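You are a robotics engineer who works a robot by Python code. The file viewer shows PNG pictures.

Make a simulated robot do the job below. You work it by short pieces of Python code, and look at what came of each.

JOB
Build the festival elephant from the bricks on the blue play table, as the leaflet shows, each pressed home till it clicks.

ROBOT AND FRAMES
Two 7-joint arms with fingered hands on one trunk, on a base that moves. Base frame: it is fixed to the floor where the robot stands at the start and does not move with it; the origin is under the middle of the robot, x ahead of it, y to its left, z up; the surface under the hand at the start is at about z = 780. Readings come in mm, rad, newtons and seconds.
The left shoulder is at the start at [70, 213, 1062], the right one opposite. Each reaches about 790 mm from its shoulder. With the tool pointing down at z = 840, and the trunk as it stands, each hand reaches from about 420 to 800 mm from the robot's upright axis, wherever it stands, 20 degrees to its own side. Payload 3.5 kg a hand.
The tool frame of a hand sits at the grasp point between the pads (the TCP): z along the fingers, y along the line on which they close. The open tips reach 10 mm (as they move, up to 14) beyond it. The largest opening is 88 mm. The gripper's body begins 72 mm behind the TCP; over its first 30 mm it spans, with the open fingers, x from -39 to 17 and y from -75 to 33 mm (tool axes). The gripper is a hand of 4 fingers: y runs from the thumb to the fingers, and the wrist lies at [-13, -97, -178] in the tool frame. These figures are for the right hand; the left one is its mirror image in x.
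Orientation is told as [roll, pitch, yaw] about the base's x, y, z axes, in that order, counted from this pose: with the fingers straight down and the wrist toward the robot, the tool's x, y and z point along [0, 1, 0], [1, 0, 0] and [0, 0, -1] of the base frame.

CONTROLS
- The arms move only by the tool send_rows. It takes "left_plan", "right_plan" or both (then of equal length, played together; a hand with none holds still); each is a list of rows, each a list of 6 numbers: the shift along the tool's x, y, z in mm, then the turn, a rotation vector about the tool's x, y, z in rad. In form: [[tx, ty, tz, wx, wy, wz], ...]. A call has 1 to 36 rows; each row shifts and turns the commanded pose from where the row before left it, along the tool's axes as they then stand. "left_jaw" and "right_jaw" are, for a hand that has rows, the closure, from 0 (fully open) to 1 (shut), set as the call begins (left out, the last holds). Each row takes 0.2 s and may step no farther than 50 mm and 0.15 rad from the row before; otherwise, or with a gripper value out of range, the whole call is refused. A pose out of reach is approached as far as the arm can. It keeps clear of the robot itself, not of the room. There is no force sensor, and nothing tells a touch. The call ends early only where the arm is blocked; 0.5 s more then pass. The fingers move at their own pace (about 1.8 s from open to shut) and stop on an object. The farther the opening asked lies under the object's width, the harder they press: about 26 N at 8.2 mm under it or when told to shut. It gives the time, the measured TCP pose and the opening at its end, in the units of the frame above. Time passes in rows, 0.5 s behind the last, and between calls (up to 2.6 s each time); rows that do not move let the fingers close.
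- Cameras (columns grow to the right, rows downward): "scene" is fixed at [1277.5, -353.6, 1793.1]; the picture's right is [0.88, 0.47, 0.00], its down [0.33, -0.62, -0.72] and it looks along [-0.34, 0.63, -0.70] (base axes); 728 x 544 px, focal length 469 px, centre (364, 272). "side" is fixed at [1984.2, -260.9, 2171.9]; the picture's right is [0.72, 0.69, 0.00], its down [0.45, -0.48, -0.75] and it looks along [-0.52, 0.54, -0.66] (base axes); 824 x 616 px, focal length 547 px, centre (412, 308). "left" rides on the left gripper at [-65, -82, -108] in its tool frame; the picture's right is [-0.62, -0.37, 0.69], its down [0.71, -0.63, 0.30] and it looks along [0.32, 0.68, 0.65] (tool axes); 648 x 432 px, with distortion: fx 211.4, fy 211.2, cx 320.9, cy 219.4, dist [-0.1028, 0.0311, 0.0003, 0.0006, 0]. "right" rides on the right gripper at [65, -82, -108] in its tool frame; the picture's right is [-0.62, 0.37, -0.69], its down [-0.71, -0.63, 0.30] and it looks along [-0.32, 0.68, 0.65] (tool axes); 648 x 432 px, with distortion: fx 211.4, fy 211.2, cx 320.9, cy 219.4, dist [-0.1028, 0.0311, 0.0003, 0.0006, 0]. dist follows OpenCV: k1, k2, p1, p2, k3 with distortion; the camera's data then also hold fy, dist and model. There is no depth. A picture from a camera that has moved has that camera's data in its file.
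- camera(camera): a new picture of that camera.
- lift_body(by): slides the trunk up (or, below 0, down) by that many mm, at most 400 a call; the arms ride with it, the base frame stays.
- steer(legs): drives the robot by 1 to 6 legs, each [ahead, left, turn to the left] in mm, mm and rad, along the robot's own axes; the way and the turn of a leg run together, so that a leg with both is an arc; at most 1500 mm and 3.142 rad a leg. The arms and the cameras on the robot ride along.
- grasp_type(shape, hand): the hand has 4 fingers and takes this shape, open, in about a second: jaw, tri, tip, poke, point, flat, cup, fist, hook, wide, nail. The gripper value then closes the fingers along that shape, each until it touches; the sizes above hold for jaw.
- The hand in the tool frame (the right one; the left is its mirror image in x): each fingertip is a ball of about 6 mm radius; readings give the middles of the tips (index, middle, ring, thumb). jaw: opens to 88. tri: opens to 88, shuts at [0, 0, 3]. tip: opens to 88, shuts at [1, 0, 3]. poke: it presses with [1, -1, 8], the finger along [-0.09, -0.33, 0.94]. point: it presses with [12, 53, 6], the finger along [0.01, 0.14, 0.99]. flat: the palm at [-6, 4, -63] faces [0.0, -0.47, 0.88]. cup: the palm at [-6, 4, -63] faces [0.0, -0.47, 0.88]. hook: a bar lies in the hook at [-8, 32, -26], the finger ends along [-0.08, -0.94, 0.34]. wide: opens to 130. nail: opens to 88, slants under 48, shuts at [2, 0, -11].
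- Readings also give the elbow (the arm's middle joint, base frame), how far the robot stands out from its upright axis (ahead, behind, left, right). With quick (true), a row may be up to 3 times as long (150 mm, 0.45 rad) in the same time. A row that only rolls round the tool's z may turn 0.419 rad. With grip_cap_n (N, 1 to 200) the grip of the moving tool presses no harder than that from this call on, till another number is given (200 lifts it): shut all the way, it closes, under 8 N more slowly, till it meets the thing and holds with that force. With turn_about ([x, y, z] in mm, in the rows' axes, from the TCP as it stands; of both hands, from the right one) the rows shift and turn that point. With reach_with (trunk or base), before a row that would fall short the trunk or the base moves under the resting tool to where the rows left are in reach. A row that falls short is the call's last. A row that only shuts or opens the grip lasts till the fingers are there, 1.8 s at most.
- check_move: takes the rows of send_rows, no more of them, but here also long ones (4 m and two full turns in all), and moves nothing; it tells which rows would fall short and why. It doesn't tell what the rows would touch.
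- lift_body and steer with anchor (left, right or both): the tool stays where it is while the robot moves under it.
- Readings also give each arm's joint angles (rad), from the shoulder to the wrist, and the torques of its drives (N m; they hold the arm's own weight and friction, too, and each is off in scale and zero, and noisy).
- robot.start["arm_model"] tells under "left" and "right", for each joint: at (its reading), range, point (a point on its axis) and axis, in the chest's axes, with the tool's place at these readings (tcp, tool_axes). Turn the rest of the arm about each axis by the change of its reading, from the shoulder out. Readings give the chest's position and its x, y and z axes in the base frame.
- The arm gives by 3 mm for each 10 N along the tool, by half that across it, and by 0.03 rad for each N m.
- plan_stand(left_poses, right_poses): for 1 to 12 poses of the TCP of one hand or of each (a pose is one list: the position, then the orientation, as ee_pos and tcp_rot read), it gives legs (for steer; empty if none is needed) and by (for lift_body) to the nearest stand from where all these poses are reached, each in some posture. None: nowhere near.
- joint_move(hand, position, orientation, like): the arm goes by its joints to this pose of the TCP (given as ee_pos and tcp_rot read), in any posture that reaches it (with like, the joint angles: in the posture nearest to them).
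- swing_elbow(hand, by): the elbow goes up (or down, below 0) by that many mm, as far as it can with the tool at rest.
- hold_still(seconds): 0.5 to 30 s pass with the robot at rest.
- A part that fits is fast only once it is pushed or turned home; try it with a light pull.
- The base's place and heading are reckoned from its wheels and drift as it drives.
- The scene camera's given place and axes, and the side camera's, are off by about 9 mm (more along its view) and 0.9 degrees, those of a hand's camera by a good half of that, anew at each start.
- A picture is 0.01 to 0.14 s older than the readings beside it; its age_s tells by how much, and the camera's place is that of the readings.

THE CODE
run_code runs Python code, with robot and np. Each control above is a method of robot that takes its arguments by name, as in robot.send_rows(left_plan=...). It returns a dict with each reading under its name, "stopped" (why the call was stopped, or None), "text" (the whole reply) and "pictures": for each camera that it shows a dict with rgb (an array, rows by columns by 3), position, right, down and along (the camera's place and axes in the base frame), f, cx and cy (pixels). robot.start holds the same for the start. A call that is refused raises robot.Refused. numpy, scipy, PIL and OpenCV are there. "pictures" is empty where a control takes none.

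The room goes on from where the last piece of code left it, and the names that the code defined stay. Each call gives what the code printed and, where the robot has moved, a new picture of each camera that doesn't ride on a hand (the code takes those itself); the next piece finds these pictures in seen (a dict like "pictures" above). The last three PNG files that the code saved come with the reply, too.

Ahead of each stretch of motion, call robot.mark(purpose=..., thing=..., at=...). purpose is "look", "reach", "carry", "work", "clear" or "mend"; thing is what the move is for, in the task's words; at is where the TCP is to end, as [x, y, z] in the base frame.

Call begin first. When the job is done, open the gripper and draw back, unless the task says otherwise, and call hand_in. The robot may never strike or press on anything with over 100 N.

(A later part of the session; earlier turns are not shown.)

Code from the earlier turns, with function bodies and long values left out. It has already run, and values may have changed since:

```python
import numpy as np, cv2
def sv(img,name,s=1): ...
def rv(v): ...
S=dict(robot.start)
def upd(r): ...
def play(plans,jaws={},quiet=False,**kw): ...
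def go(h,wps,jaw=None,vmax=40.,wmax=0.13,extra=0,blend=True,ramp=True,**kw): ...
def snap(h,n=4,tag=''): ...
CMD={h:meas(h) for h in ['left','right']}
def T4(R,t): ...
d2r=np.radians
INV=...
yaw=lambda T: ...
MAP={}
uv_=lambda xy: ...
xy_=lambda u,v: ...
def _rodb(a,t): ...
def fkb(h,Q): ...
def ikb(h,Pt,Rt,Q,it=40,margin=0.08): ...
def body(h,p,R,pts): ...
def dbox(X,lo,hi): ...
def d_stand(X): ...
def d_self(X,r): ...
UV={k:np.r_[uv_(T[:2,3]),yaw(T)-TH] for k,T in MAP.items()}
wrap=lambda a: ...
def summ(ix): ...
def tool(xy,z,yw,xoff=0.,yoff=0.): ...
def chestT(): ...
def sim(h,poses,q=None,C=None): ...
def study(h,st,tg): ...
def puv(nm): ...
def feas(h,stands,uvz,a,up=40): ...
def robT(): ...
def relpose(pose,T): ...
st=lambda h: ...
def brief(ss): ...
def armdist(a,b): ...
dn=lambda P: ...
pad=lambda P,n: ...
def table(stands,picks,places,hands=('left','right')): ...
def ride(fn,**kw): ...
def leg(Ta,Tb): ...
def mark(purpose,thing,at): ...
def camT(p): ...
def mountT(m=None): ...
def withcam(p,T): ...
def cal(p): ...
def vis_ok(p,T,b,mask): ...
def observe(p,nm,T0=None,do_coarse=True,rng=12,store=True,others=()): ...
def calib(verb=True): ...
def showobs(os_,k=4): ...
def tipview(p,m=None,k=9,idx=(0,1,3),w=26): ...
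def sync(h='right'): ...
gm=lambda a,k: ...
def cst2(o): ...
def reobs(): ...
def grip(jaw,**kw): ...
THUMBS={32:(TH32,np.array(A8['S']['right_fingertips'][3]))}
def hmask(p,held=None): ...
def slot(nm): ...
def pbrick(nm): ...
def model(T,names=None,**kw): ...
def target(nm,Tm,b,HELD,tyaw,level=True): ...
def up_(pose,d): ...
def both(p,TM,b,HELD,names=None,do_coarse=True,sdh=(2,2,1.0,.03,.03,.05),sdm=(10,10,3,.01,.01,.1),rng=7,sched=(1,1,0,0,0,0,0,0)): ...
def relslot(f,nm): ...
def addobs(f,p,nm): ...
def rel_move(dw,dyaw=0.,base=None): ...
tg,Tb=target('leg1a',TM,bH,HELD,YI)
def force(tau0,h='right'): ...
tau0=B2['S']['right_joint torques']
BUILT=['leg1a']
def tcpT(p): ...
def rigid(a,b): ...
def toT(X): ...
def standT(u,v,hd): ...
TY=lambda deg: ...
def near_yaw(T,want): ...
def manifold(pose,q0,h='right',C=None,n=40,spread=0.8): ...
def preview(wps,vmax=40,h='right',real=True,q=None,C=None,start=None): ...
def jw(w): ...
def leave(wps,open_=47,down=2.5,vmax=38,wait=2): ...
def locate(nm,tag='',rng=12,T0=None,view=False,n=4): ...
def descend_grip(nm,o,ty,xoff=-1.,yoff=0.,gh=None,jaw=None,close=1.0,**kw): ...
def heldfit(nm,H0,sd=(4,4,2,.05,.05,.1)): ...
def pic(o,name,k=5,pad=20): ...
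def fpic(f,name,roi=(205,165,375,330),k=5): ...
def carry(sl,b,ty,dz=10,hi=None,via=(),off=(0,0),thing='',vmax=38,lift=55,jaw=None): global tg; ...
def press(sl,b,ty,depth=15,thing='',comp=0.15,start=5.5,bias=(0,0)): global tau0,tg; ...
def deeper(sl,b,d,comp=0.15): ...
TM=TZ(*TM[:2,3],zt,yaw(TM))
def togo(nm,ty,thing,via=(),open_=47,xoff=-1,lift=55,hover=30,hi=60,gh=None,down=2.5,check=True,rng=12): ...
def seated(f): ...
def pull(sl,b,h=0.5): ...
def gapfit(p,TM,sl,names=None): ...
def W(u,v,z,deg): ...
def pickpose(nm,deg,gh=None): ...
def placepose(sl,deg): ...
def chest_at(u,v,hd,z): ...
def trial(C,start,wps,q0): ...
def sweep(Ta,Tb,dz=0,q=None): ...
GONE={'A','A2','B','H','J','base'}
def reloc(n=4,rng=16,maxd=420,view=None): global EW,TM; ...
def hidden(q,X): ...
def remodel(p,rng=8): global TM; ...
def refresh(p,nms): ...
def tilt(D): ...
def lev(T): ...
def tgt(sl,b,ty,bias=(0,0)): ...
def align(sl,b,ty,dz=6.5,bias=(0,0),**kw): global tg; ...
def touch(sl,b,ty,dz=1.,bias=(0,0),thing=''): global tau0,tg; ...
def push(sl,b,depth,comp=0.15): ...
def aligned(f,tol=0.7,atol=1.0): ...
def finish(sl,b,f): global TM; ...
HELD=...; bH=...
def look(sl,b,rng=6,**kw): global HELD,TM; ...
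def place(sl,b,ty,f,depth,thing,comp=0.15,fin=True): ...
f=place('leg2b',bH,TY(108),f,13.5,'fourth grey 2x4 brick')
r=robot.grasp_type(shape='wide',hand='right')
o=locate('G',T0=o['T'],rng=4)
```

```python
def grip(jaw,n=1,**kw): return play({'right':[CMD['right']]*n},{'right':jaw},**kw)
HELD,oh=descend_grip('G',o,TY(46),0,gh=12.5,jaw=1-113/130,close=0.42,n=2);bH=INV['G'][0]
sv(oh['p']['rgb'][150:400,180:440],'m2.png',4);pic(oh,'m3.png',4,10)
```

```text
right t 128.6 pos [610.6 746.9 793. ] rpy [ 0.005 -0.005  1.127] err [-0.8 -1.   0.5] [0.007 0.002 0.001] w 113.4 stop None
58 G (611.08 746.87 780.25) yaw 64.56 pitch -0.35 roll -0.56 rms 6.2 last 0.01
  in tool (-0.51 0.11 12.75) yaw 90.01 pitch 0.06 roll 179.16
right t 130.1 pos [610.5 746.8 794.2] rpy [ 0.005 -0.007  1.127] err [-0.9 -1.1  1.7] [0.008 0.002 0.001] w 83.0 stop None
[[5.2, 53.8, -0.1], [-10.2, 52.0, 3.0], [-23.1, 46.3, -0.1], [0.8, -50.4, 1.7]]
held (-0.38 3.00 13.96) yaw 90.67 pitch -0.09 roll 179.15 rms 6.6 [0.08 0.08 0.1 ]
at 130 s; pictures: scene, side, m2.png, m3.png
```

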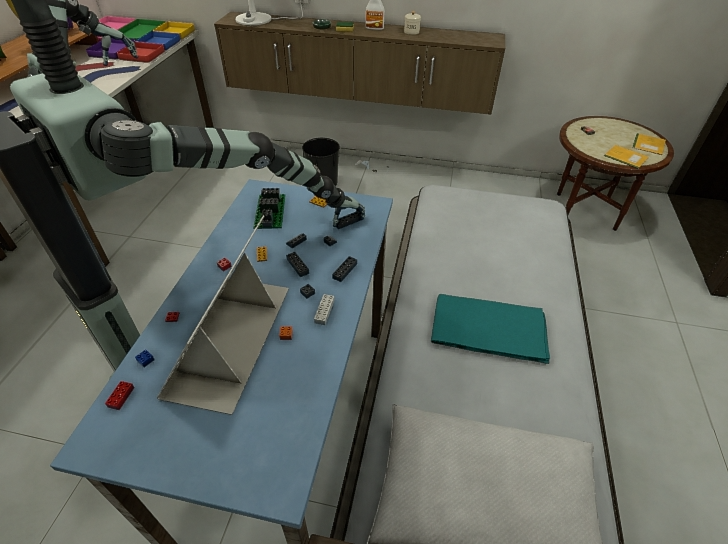

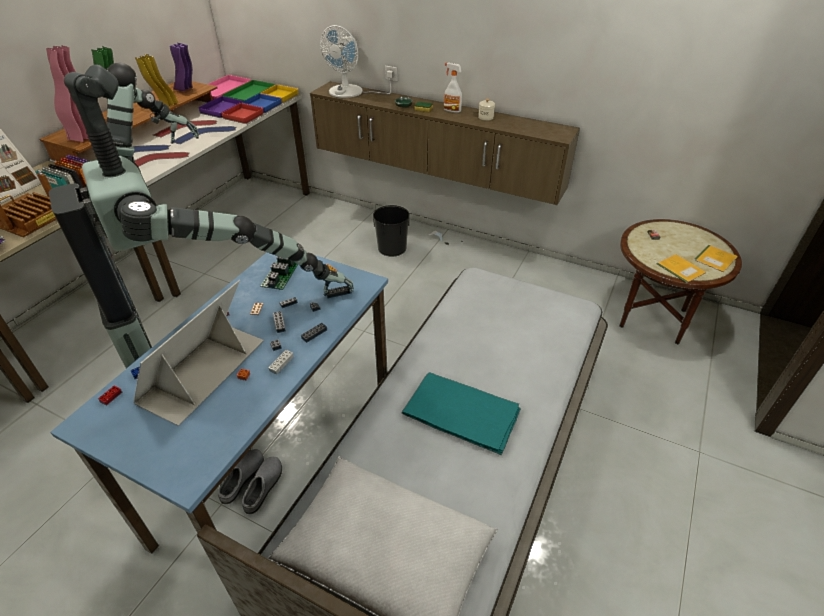

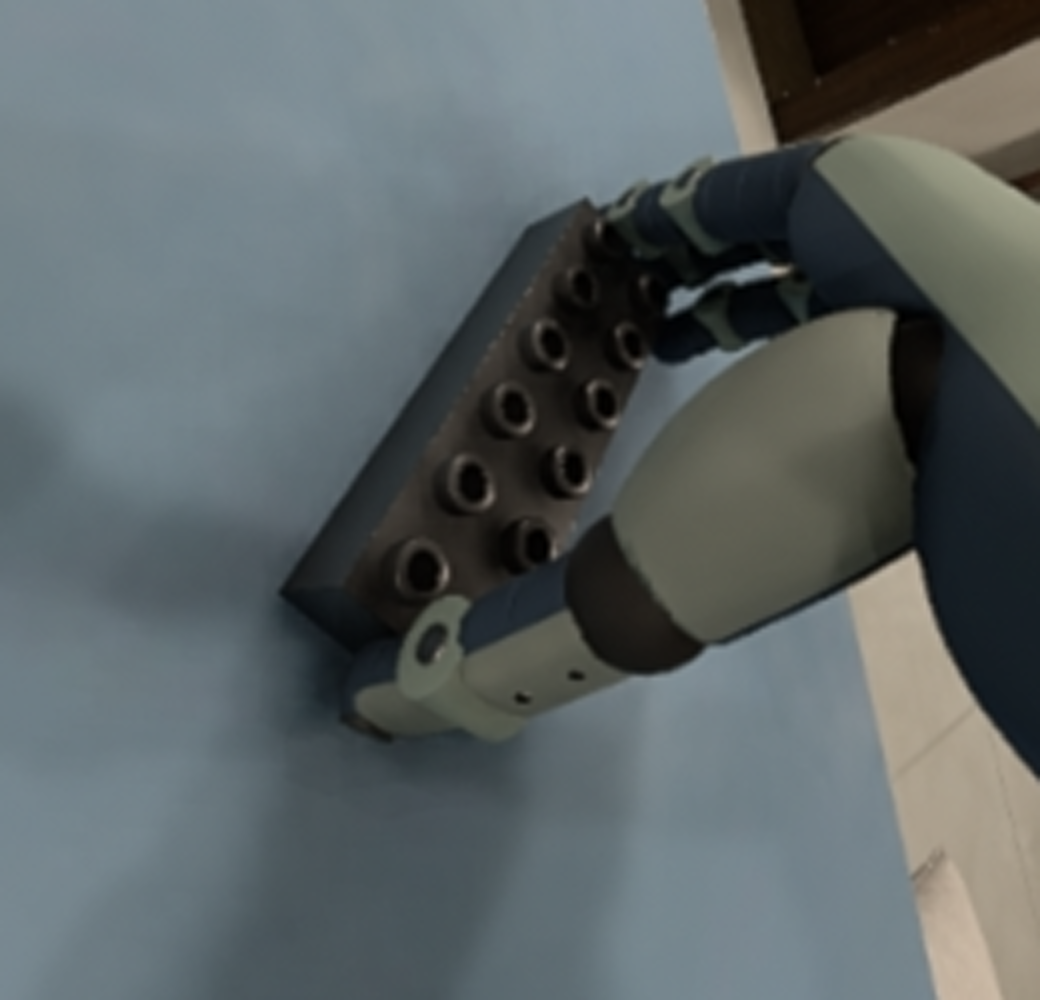

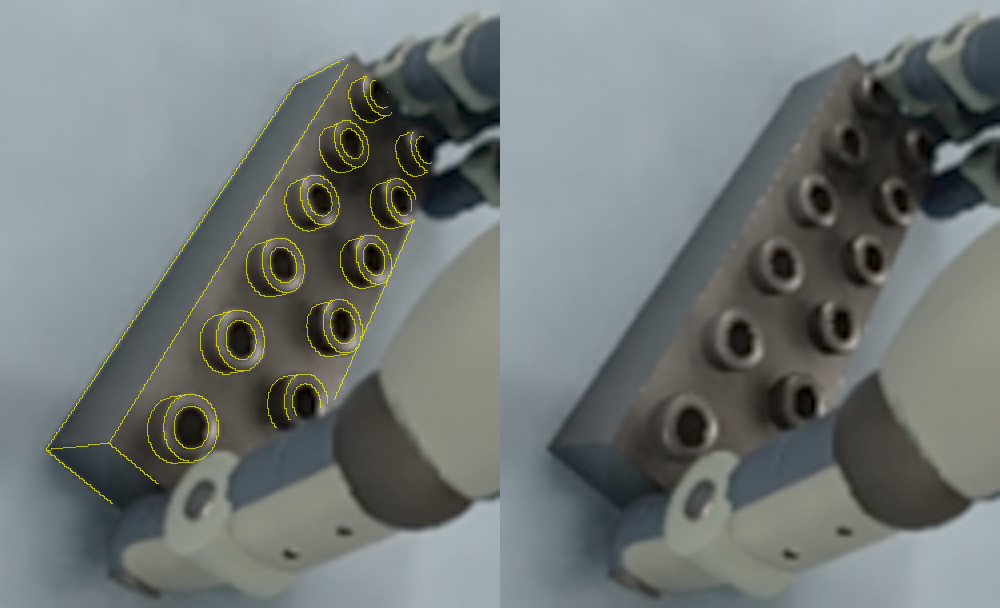

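```python
THUMBS[95]=(np.array([(336,720),(343,675),(365,643),(398,633),(425,598),(455,591),(475,601),(562,553),(585,523),(612,508),(635,448),(690,383),(690,680),(630,682),(530,724),(510,747),(470,740),(440,734),(385,747)])/4-.5+[180,150],np.array(S['right_fingertips'][3]))
GONE.add('G');f=carry('bodyN',bH,TY(108),dz=12,lift=75,thing='first grey 2x6 brick (body)',vmax=32);fpic(f,'m4.png',roi=(200,150,400,370),k=4);print(S['right_fingertips'])
```

```text
rows 12 e 0 leaf 118 self 47 q [ 1.7  -0.06  0.34  1.44 -0.13  0.19 -0.82] q4max 1.53 worst leaf (124, 17) lowest arm z 988
every row is in reach
right t 133.4 pos [311.1 678.  848.5] rpy [-2.000e-03  7.000e-03  2.166e+00] err [-1.5  0.5 -1.7] [-0.005 -0.006  0.002] w 83.2 stop None
[1.712, -0.049, 0.353, 1.461, -0.115, 0.199, -0.829]
model (340.97 661.97 780.64) yaw -56.85 pitch -0.12 roll 0.04 [0.01 0.01 0.03] rms 5.6 last 0.02
held (-1.70 2.64 15.25) yaw 90.06 pitch -0.23 roll 175.02 [0.04 0.14 0.12]
brick vs slot: di -0.61 dj 1.29 dz 8.46 yaw 0.89 tilt i 5.06 j -0.43
[[5.0, 54.6, 1.3], [-8.5, 51.8, 3.0], [-23.1, 46.3, -0.1], [0.5, -50.7, 1.0]]
at 133 s; pictures: scene, side, m4.png
```

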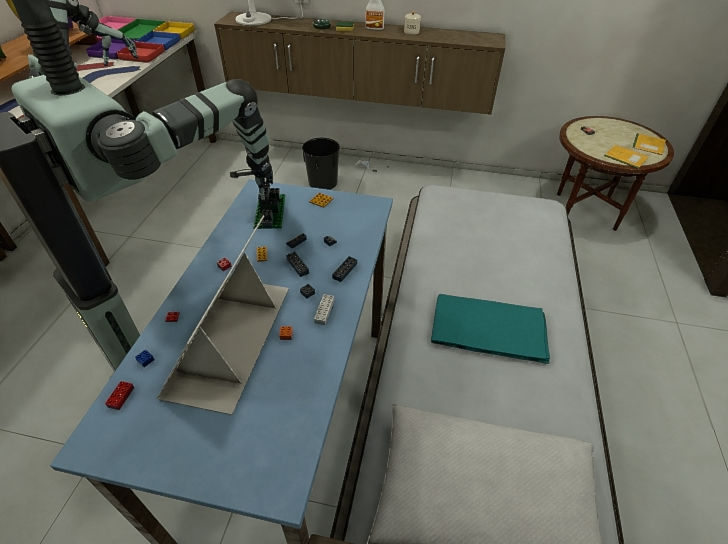

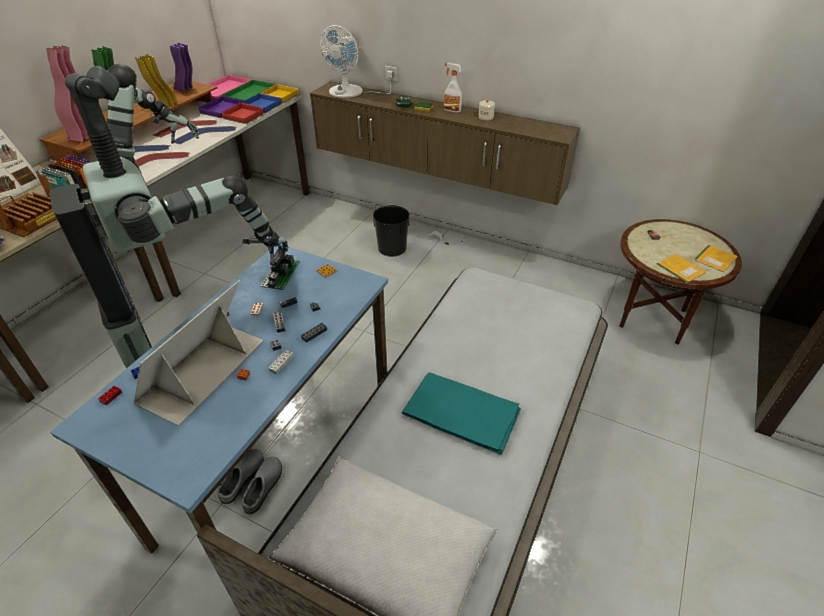

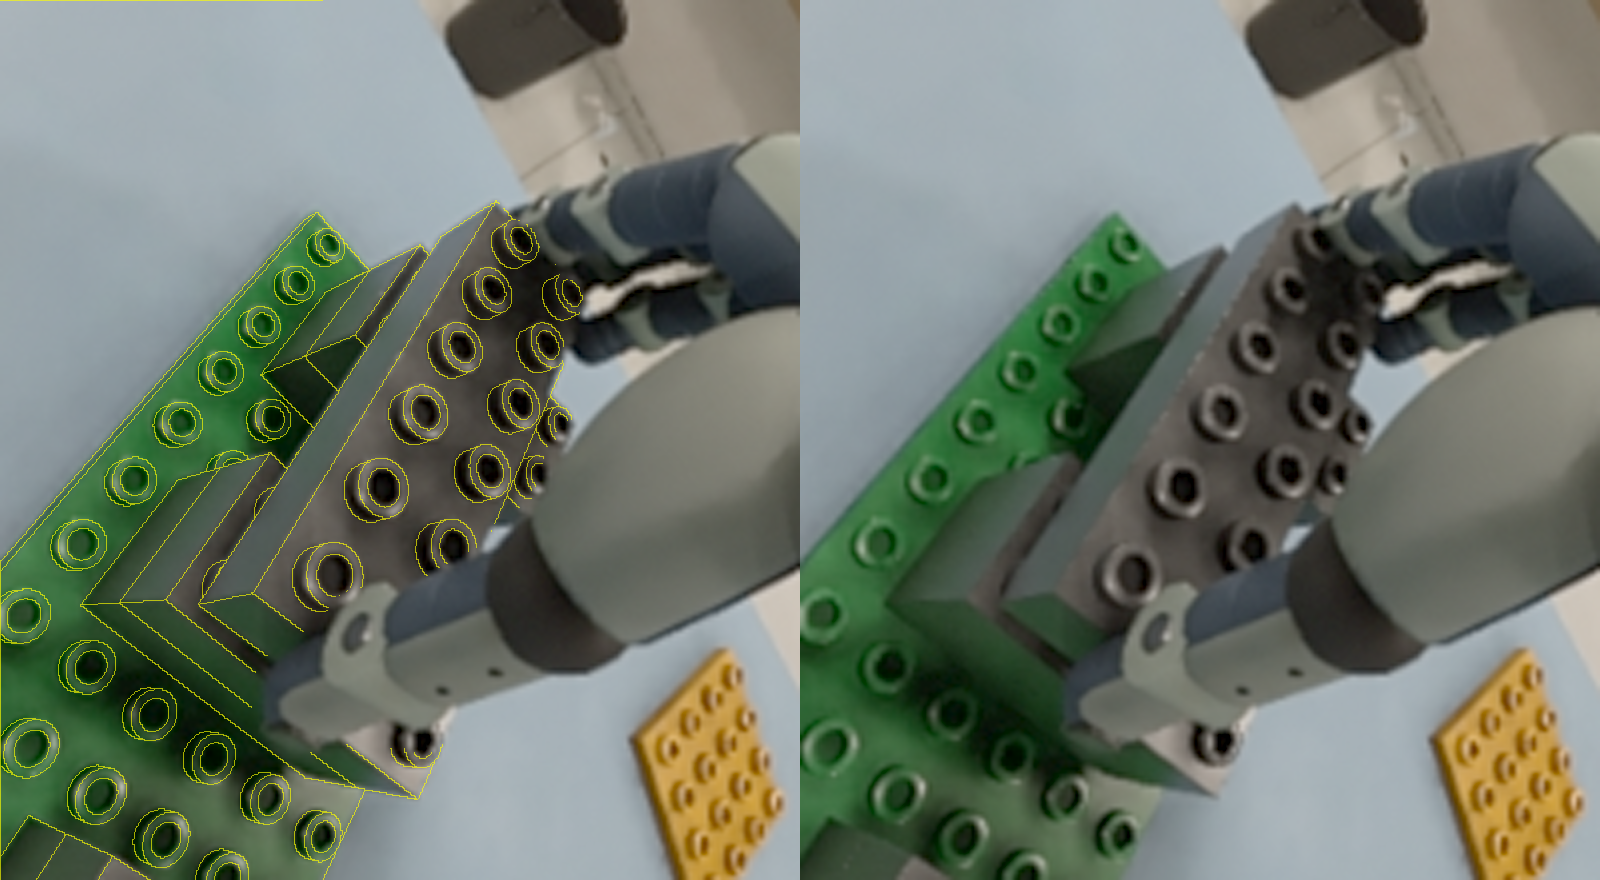

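```python
def aligned(f,tol=0.7,atol=1.0,ttol=1.6): D=f['D'];return np.abs(D[:2,3]).max()<tol and abs((np.degrees(yaw(D))+45)%90-45)<atol and np.abs(tilt(D)).max()<ttol
f=place('bodyN',bH,TY(108),f,13.5,'first grey 2x6 brick',fin=False);fpic(f,'m5.png',roi=(200,150,400,370),k=4);print(S['right_fingertips'])
```

```text
right t 134.5 pos [310.8 678.8 846. ] rpy [0.086 0.    2.149] err [-0.7  1.4 -1.1] [-0.004  0.003 -0.001] w 83.0 stop None
model (340.23 662.81 779.82) yaw -56.83 pitch -0.10 roll -0.13 [0.02 0.01 0.03] rms 6.1 last 0.01
held (-1.56 2.69 15.39) yaw 90.08 pitch -0.47 roll 175.25 [0.04 0.12 0.11]
brick vs slot: di -0.50 dj 0.04 dz 6.52 yaw -0.08 tilt i -0.05 j -0.38
right t 135.3 pos [313.1 678.2 843.6] rpy [ 0.075 -0.012  2.15 ] err [ 2.1 -0.   3.1] [ 0.008 -0.001 -0.   ] w 83.1 stop None
force in tool [  1.7  -4.4 -10.2]
model (342.22 662.69 780.68) yaw -56.93 pitch 0.05 roll -0.04 [0.02 0.01 0.03] rms 6.0 last 0.56
held (-0.90 1.50 14.23) yaw 90.50 pitch -1.20 roll 175.48 [0.04 0.14 0.12]
brick vs slot: di 1.00 dj -0.35 dz 4.42 yaw -0.29 tilt i 0.25 j -0.60
OFF AT TOUCH
[[5.0, 54.6, 1.3], [-8.5, 51.8, 3.0], [-23.1, 46.3, -0.1], [0.5, -50.7, 1.0]]
at 135 s; pictures: scene, side, m5.png
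```

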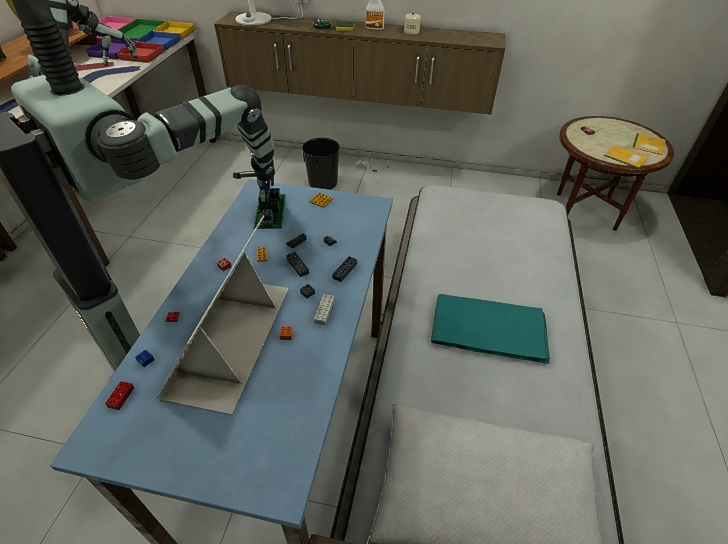

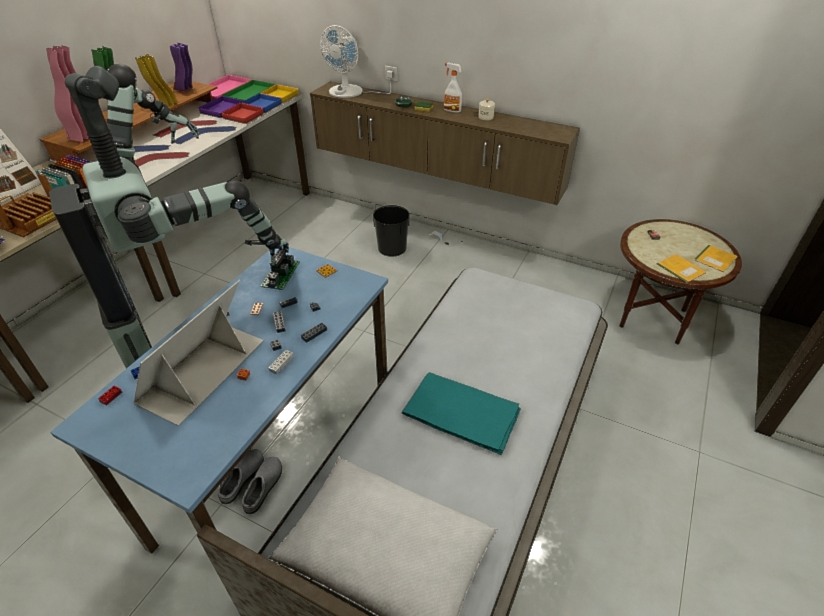

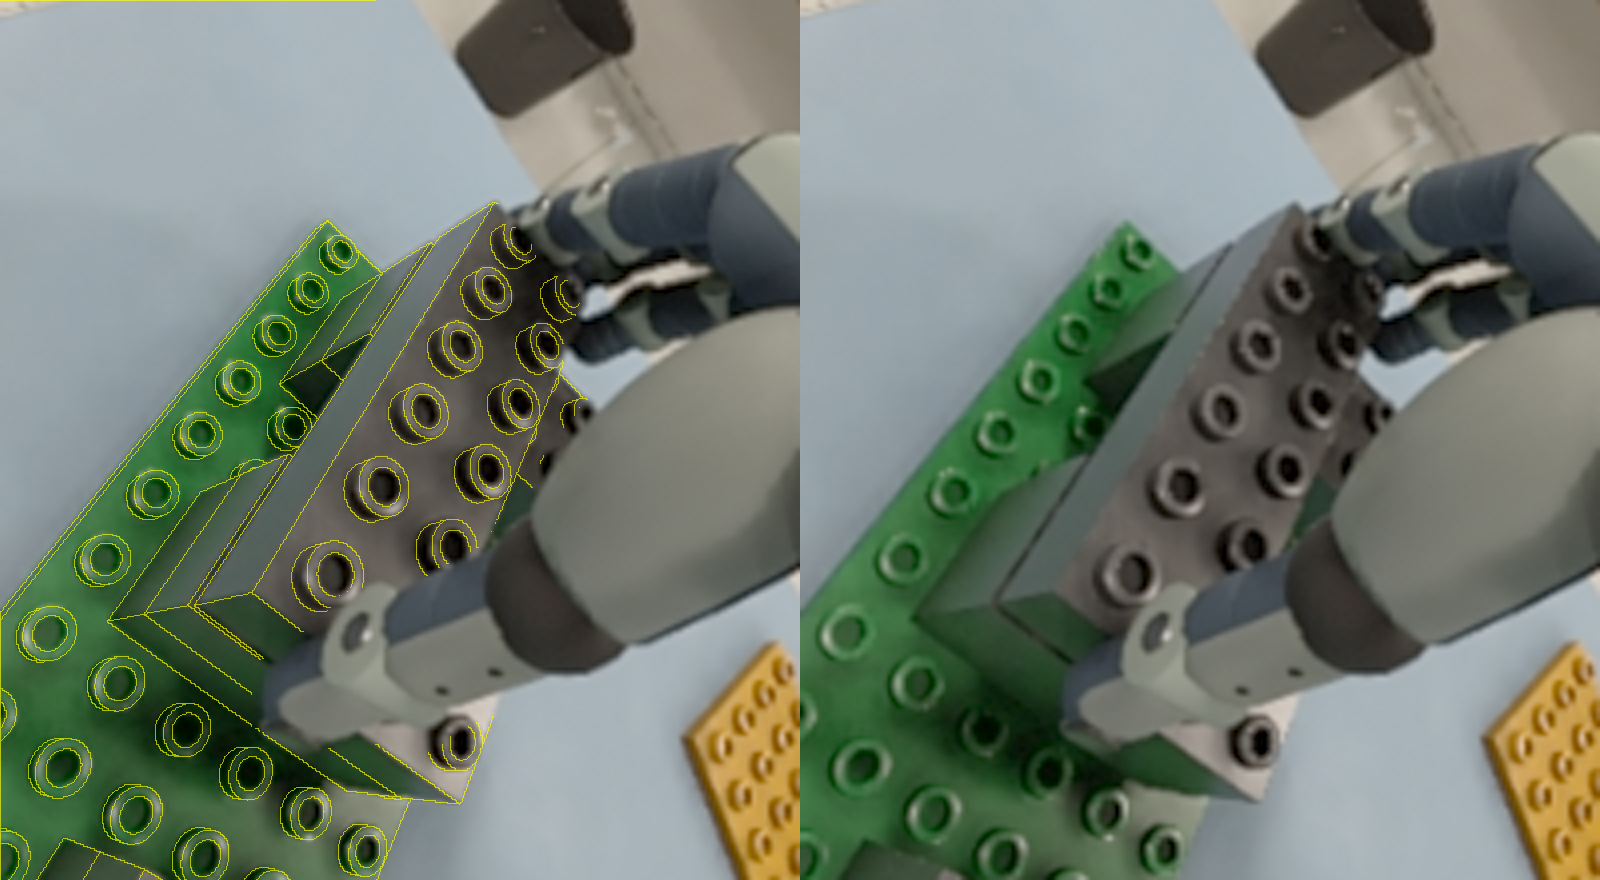

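```python
def refit(p,sl,b,H0,sdh=(2,2,0.05,.03,.03,.05),**kw):
    global TM,HELD
    f=both(p,TM,b,H0,do_coarse=False,sdh=sdh,sched=(0,)*8,**kw);f['p']=p;f['D']=relslot(f,sl);TM,HELD=f['TM'],f['HELD'];return f
H0=HELD.copy();H0[:3,3]=[-1.56,2.6,15.25];f=refit(f['p'],'bodyN',bH,H0)
def touch(sl,b,ty,dz=1.,bias=(0,0),thing=''):
    global tg,tau0
    tg=tgt(sl,b,ty,bias);sync();tau0=S['right_joint torques'];z=CMD['right'][0][2]-tg[0][2]
    if thing: mark('work',thing+': press home',tg[0])
    P=[up_(tg,max(z-1,6.5))]+[up_(tg,x) for x in np.linspace(max(z-1,6.5),dz,max(3,int((z-dz)/2.5)+1))[1:]]
    r=play({'right':P});print('force in tool',(tg[1].T@force(tau0)).round(1));HELD[2,3]-=0.2;return look(sl,b,rng=3,sdh=(3,3,0.08,.05,.05,.05))
if aligned(f,0.8,1.0):
    f=push('bodyN',bH,13.5);fpic(f,'m6.png',roi=(200,150,400,370),k=4);print(S['right_fingertips']);D=gapfit(f['p'],f['TM'],'bodyN')
```

```text
model (342.22 662.70 780.68) yaw -56.93 pitch 0.06 roll -0.04 [0.01 0.01 0.03] rms 6.0 last 0.01
held (-1.51 2.64 15.25) yaw 90.08 pitch -0.47 roll 175.32 [0.03 0.07 0.05]
brick vs slot: di -0.15 dj 0.18 dz 3.38 yaw 0.07 tilt i 0.42 j 0.16
right t 136.6 pos [312.2 678.4 838.7] rpy [ 0.073 -0.019  2.151] err [-0.   2.  12.7] [0.015 0.001 0.   ] w 83.4 stop None
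force in tool [  2.2 -10.  -35.5]
model (341.16 662.96 780.43) yaw -56.90 pitch -0.00 roll 0.05 [0.01 0.01 0.03] rms 6.1 last 0.01
held (-0.96 2.56 13.83) yaw 90.26 pitch -0.90 roll 175.66 [0.04 0.16 0.13]
brick vs slot: di 0.02 dj -0.04 dz 0.26 yaw -0.05 tilt i 0.10 j 0.18
[[6.2, 54.5, 0.4], [-9.1, 53.4, 3.1], [-23.1, 46.3, -0.1], [0.5, -50.7, 1.0]]
gap of bodyN: 0.18 mm, tilt 0.14 0.17
at 137 s; pictures: scene, side, m6.png
```

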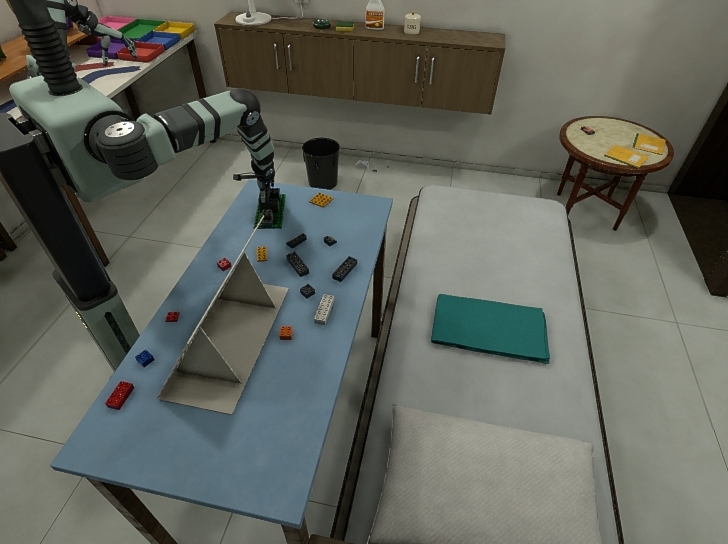

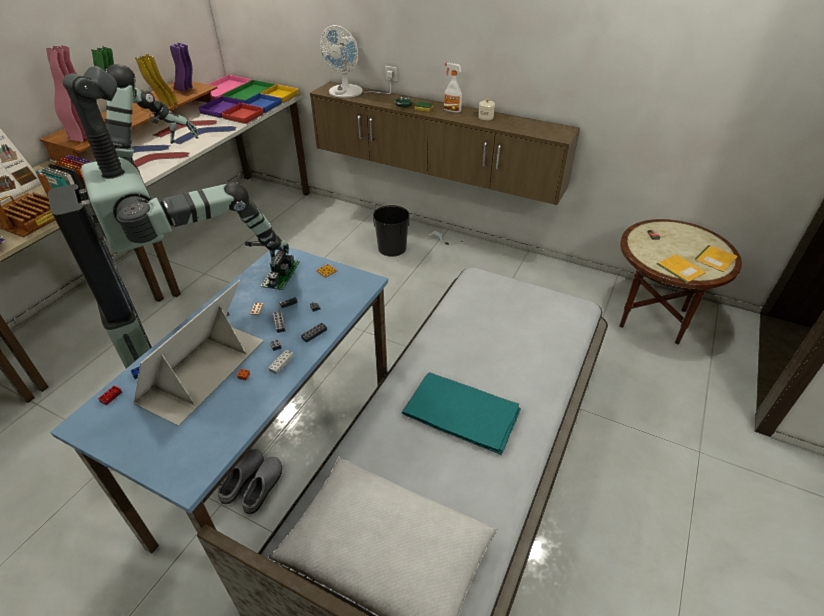

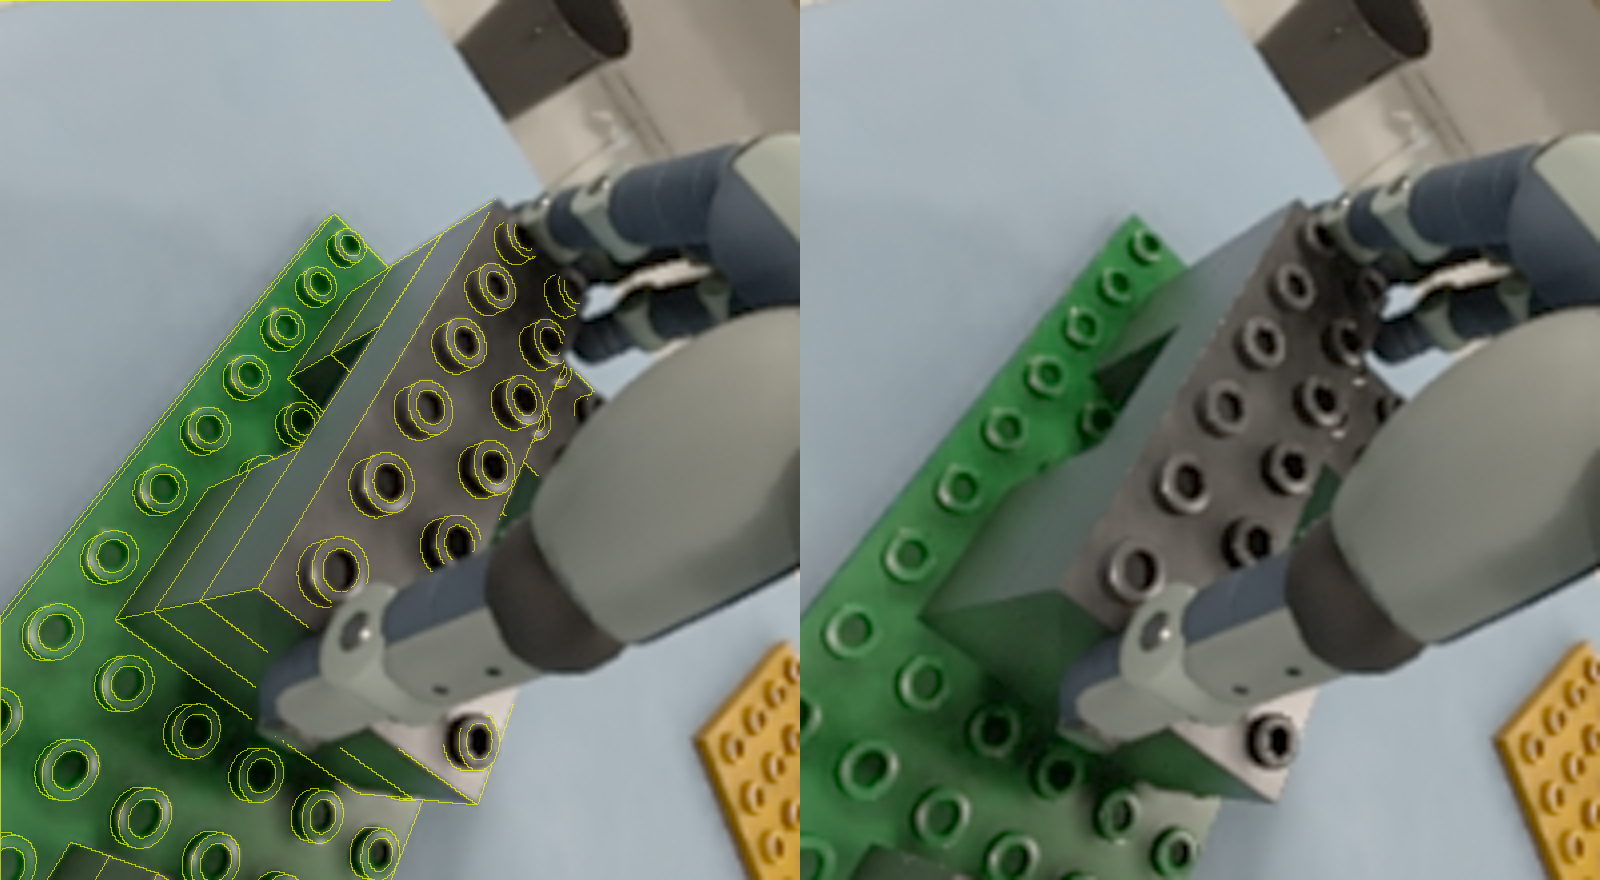

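```python
def jw(w): return float(np.clip(1-w/(129. if S['right_shape']=='wide' else 87.5),0,1))
f=finish('bodyN',bH,f)
if 'bodyN' in BUILT:
    o=togo('F',TY(71),'second grey 2x6 brick',open_=112,down=1.5,hover=32,gh=12.5,xoff=0,lift=45)
    if o: sv(o['p']['rgb'][120:432,130:480],'n1.png',2)
```

```text
gap of bodyN: 0.18 mm, tilt 0.14 0.17
right t 137.7 pos [312.7 676.1 840.6] rpy [ 0.076 -0.008  2.15 ] err [ 1.7 -2.1  0.6] [ 0.004 -0.002 -0.   ] w 82.9 stop None
model (341.40 660.77 780.71) yaw -57.14 pitch -0.11 roll -0.08 [0.01 0.01 0.03] rms 6.2 last 0.01
held (-1.22 3.11 15.45) yaw 90.39 pitch -0.33 roll 175.59 [0.04 0.14 0.12]
brick vs slot: di -0.01 dj -0.02 dz 0.23 yaw -0.04 tilt i 0.13 j 0.21
plate lifted by 0.3
gap of bodyN: 0.16 mm, tilt 0.15 0.15
built 7
rows 14 e 0 leaf 62 self 52 q [ 1.67  0.78 -0.04  1.33 -0.51  0.05 -0.96] q4max 1.72 worst leaf (64, 23) lowest arm z 962
every row is in reach
right t 141.8 pos [733.  536.  825.2] rpy [ 0.004 -0.007  1.551] err [ 3.5 -2.4  0.7] [ 0.007  0.004 -0.003] w 114.0 stop None
[1.667, 0.794, -0.042, 1.328, -0.527, 0.051, -0.962]
65 F (730.38 539.71 780.65) yaw 89.49 pitch -0.15 roll -0.26 rms 5.3 last 0.01
  in tool (2.52 3.34 44.59) yaw 89.38 pitch -0.25 roll 179.52
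at 142 s; pictures: scene, side, n1.png
```

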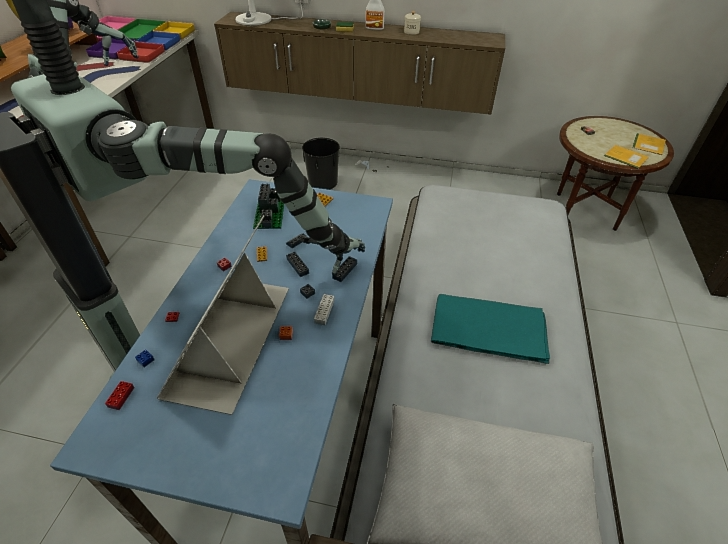

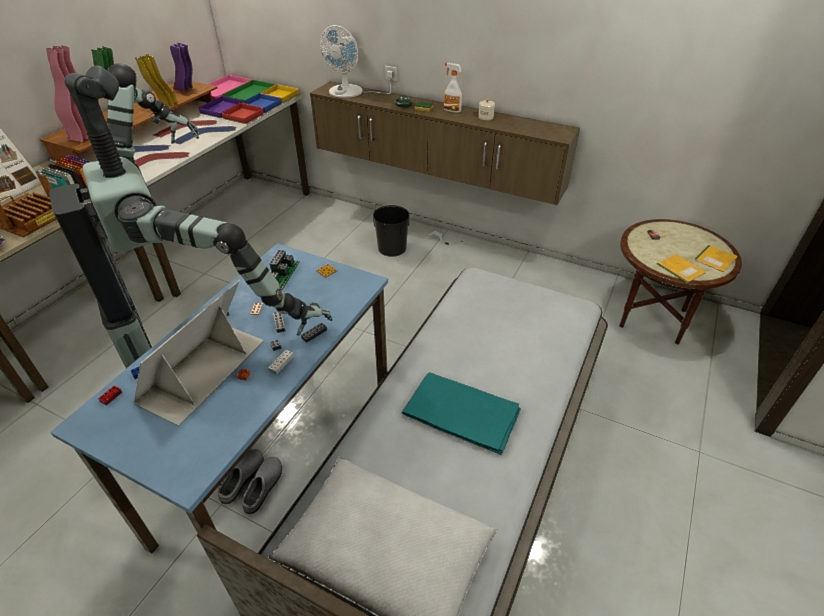

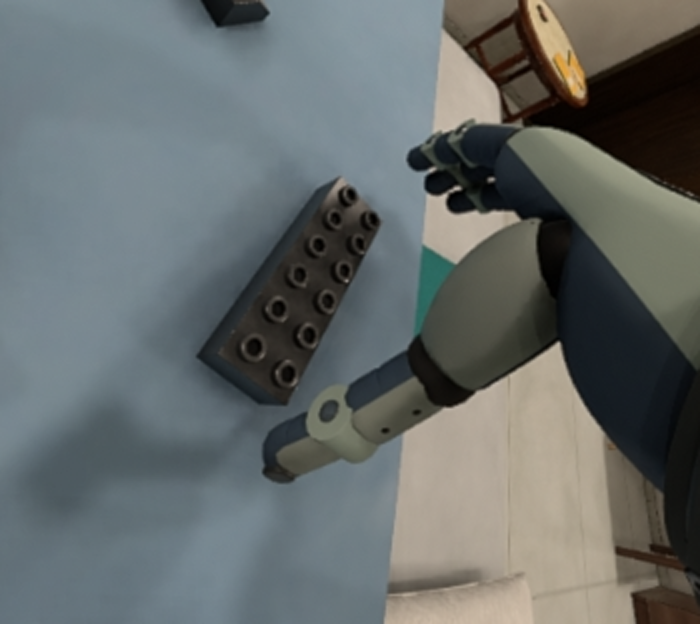

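```python
def pull(sl,b,h=2.5):
    z0=(TM@slot(sl))[2,3];r=go('right',[up_(tg,h)],vmax=8,blend=False)
    TM[2,3]+=2;f=look(sl,b,rng=3,sdh=(3,3,4,.05,.05,.05),sdm=(5,5,5,.02,.02,.1));print('plate lifted by %.1f'%((f['TM']@slot(sl))[2,3]-z0));return f
HELD,oh=descend_grip('F',o,TY(71),0,gh=12.5,close=0.42,n=2);bH=INV['F'][0]
if HELD is not None:
    GONE.add('F');HELD=HELD@T4(rv([d2r(0),0,0]),[0,0,0])
    f=carry('bodyF',bH,TY(108),dz=13,lift=80,hi=50,off=(0,5),thing='second grey 2x6 brick (body)',vmax=34);fpic(f,'n2.png',roi=(200,150,400,370),k=4)
```

```text
right t 143.1 pos [729.7 540.  792.5] rpy [-2.000e-03  1.000e-03  1.562e+00] err [-0.7  0.3 -0.6] [-0.001 -0.002  0.   ] w 114.0 stop None
66 F (730.06 540.52 778.95) yaw 89.71 pitch -0.18 roll -0.39 rms 4.4 last 0.01
  in tool (-0.33 0.54 13.55) yaw 89.78 pitch 0.24 roll 179.73
right t 144.7 pos [729.7 539.5 794.1] rpy [-2.000e-03  1.000e-03  1.562e+00] err [-0.7 -0.2  1. ] [-0.001 -0.002  0.   ] w 83.5 stop None
[[5.4, 52.0, 0.0], [-8.7, 51.8, 2.8], [-23.4, 45.2, 0.2], [1.5, -51.1, 1.3]]
held (0.26 3.00 14.39) yaw 90.46 pitch 0.22 roll 179.79 rms 4.1 [0.04 0.06 0.06]
rows 15 e 0 leaf 71 self 52 q [ 1.69 -0.01  0.32  1.36 -0.16  0.11 -0.84] q4max 1.70 worst leaf (71, 10) lowest arm z 951
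every row is in reach
right t 148.6 pos [342.5 697.2 850.1] rpy [1.000e-03 1.000e-03 2.145e+00] err [-1.1  1.  -1.5] [-0.001  0.    -0.007] w 84.4 stop None
[1.686, 0.005, 0.326, 1.374, -0.157, 0.12, -0.857]
model (340.65 661.80 781.71) yaw -57.48 pitch -0.11 roll 0.13 [0.01 0.01 0.01] rms 6.2 last 0.01
held (-0.98 3.13 16.25) yaw 90.35 pitch 0.73 roll 176.74 [0.03 0.14 0.11]
brick vs slot: di -0.28 dj 5.86 dz 7.93 yaw 0.03 tilt i 3.07 j 0.78
at 149 s; pictures: scene, side, n2.png
```

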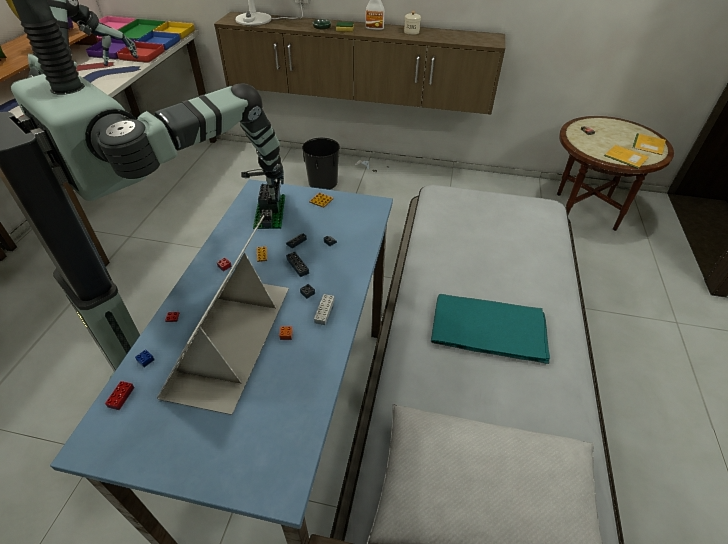

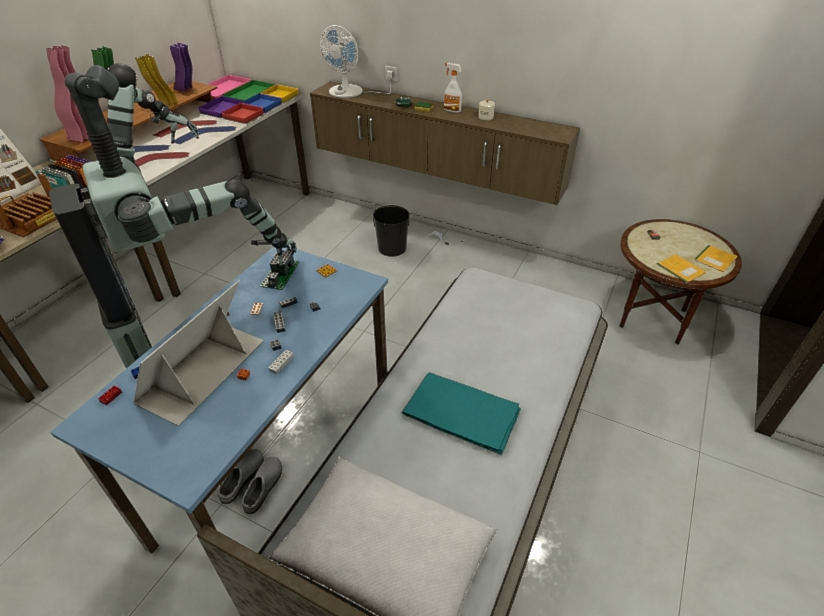

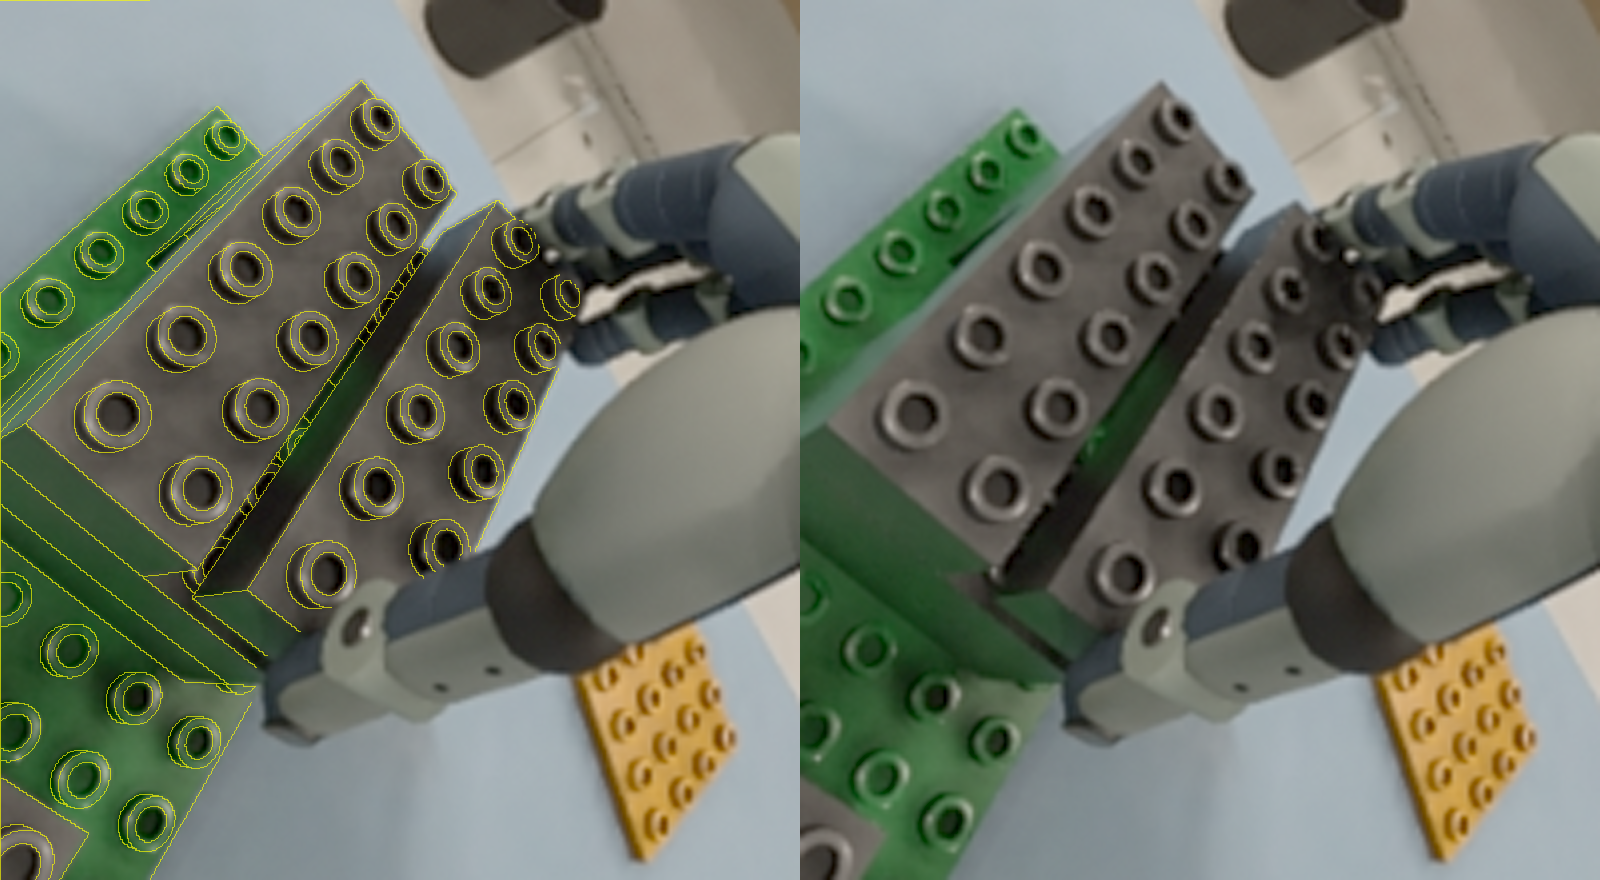

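```python
f=align('bodyF',bH,TY(108),7.5,bias=(0,0.6),sdh=(1,1,0.15,.02,.02,.03))
f=place('bodyF',bH,TY(108),f,13.5,'second grey 2x6 brick');fpic(f,'n3.png',roi=(200,150,400,370),k=4)
```

```text
right t 149.6 pos [338.5 695.4 849.3] rpy [0.049 0.016 2.148] err [-0.3  0.7 -0.4] [-0.002 -0.002  0.003] w 84.4 stop None
model (341.36 662.02 780.87) yaw -57.31 pitch 0.01 roll 0.05 [0.01 0.01 0.02] rms 5.9 last 0.01
held (-0.99 3.04 16.22) yaw 90.29 pitch 0.56 roll 176.62 [0.04 0.13 0.1 ]
brick vs slot: di -0.83 dj 0.04 dz 7.90 yaw 0.07 tilt i 0.53 j -0.38
right t 150.4 pos [340.  693.8 843.3] rpy [0.059 0.007 2.15 ] err [ 1.  -0.8  0.9] [-0.002  0.006  0.003] w 84.4 stop None
force in tool [ 0.2 -2.1 -6.1]
model (342.75 660.88 779.71) yaw -56.52 pitch 0.03 roll -0.04 [0.01 0.01 0.02] rms 6.4 last 0.01
held (-0.92 2.98 16.02) yaw 89.52 pitch 0.60 roll 176.53 [0.04 0.09 0.07]
brick vs slot: di -0.27 dj 0.02 dz 3.30 yaw 0.14 tilt i 0.12 j 0.20
right t 151.6 pos [338.8 694.1 839.5] rpy [5.600e-02 2.000e-03 2.149e+00] err [-1.4  1.3 11.6] [0.004 0.006 0.002] w 84.6 stop None
force in tool [  2.3  -8.5 -29.4]
model (340.93 661.44 780.88) yaw -56.70 pitch -0.00 roll -0.02 [0.01 0.01 0.01] rms 6.0 last 0.01
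held (-0.73 3.84 14.95) yaw 89.51 pitch 0.60 roll 176.83 [0.04 0.2  0.16]
brick vs slot: di -0.67 dj 0.24 dz -0.57 yaw 0.29 tilt i -0.03 j 0.51
gap of bodyF: -0.02 mm, tilt -0.02 -0.03
right t 152.9 pos [339.3 694.7 843.4] rpy [0.058 0.008 2.148] err [ 0.3  0.1 -0.5] [-0.002  0.004  0.001] w 84.5 stop None
model (341.30 664.02 782.31) yaw -58.13 pitch 0.38 roll 1.91 [0.01 0.01 0.02] rms 6.8 last 0.01
held (-0.80 4.52 16.22) yaw 91.01 pitch 1.08 roll 174.94 [0.04 0.2  0.16]
brick vs slot: di -0.20 dj -0.06 dz -0.12 yaw 0.13 tilt i -0.17 j 0.19
plate lifted by 2.2
gap of bodyF: -0.01 mm, tilt -0.05 -0.00
built 8
at 153 s; pictures: scene, side, n3.png
```

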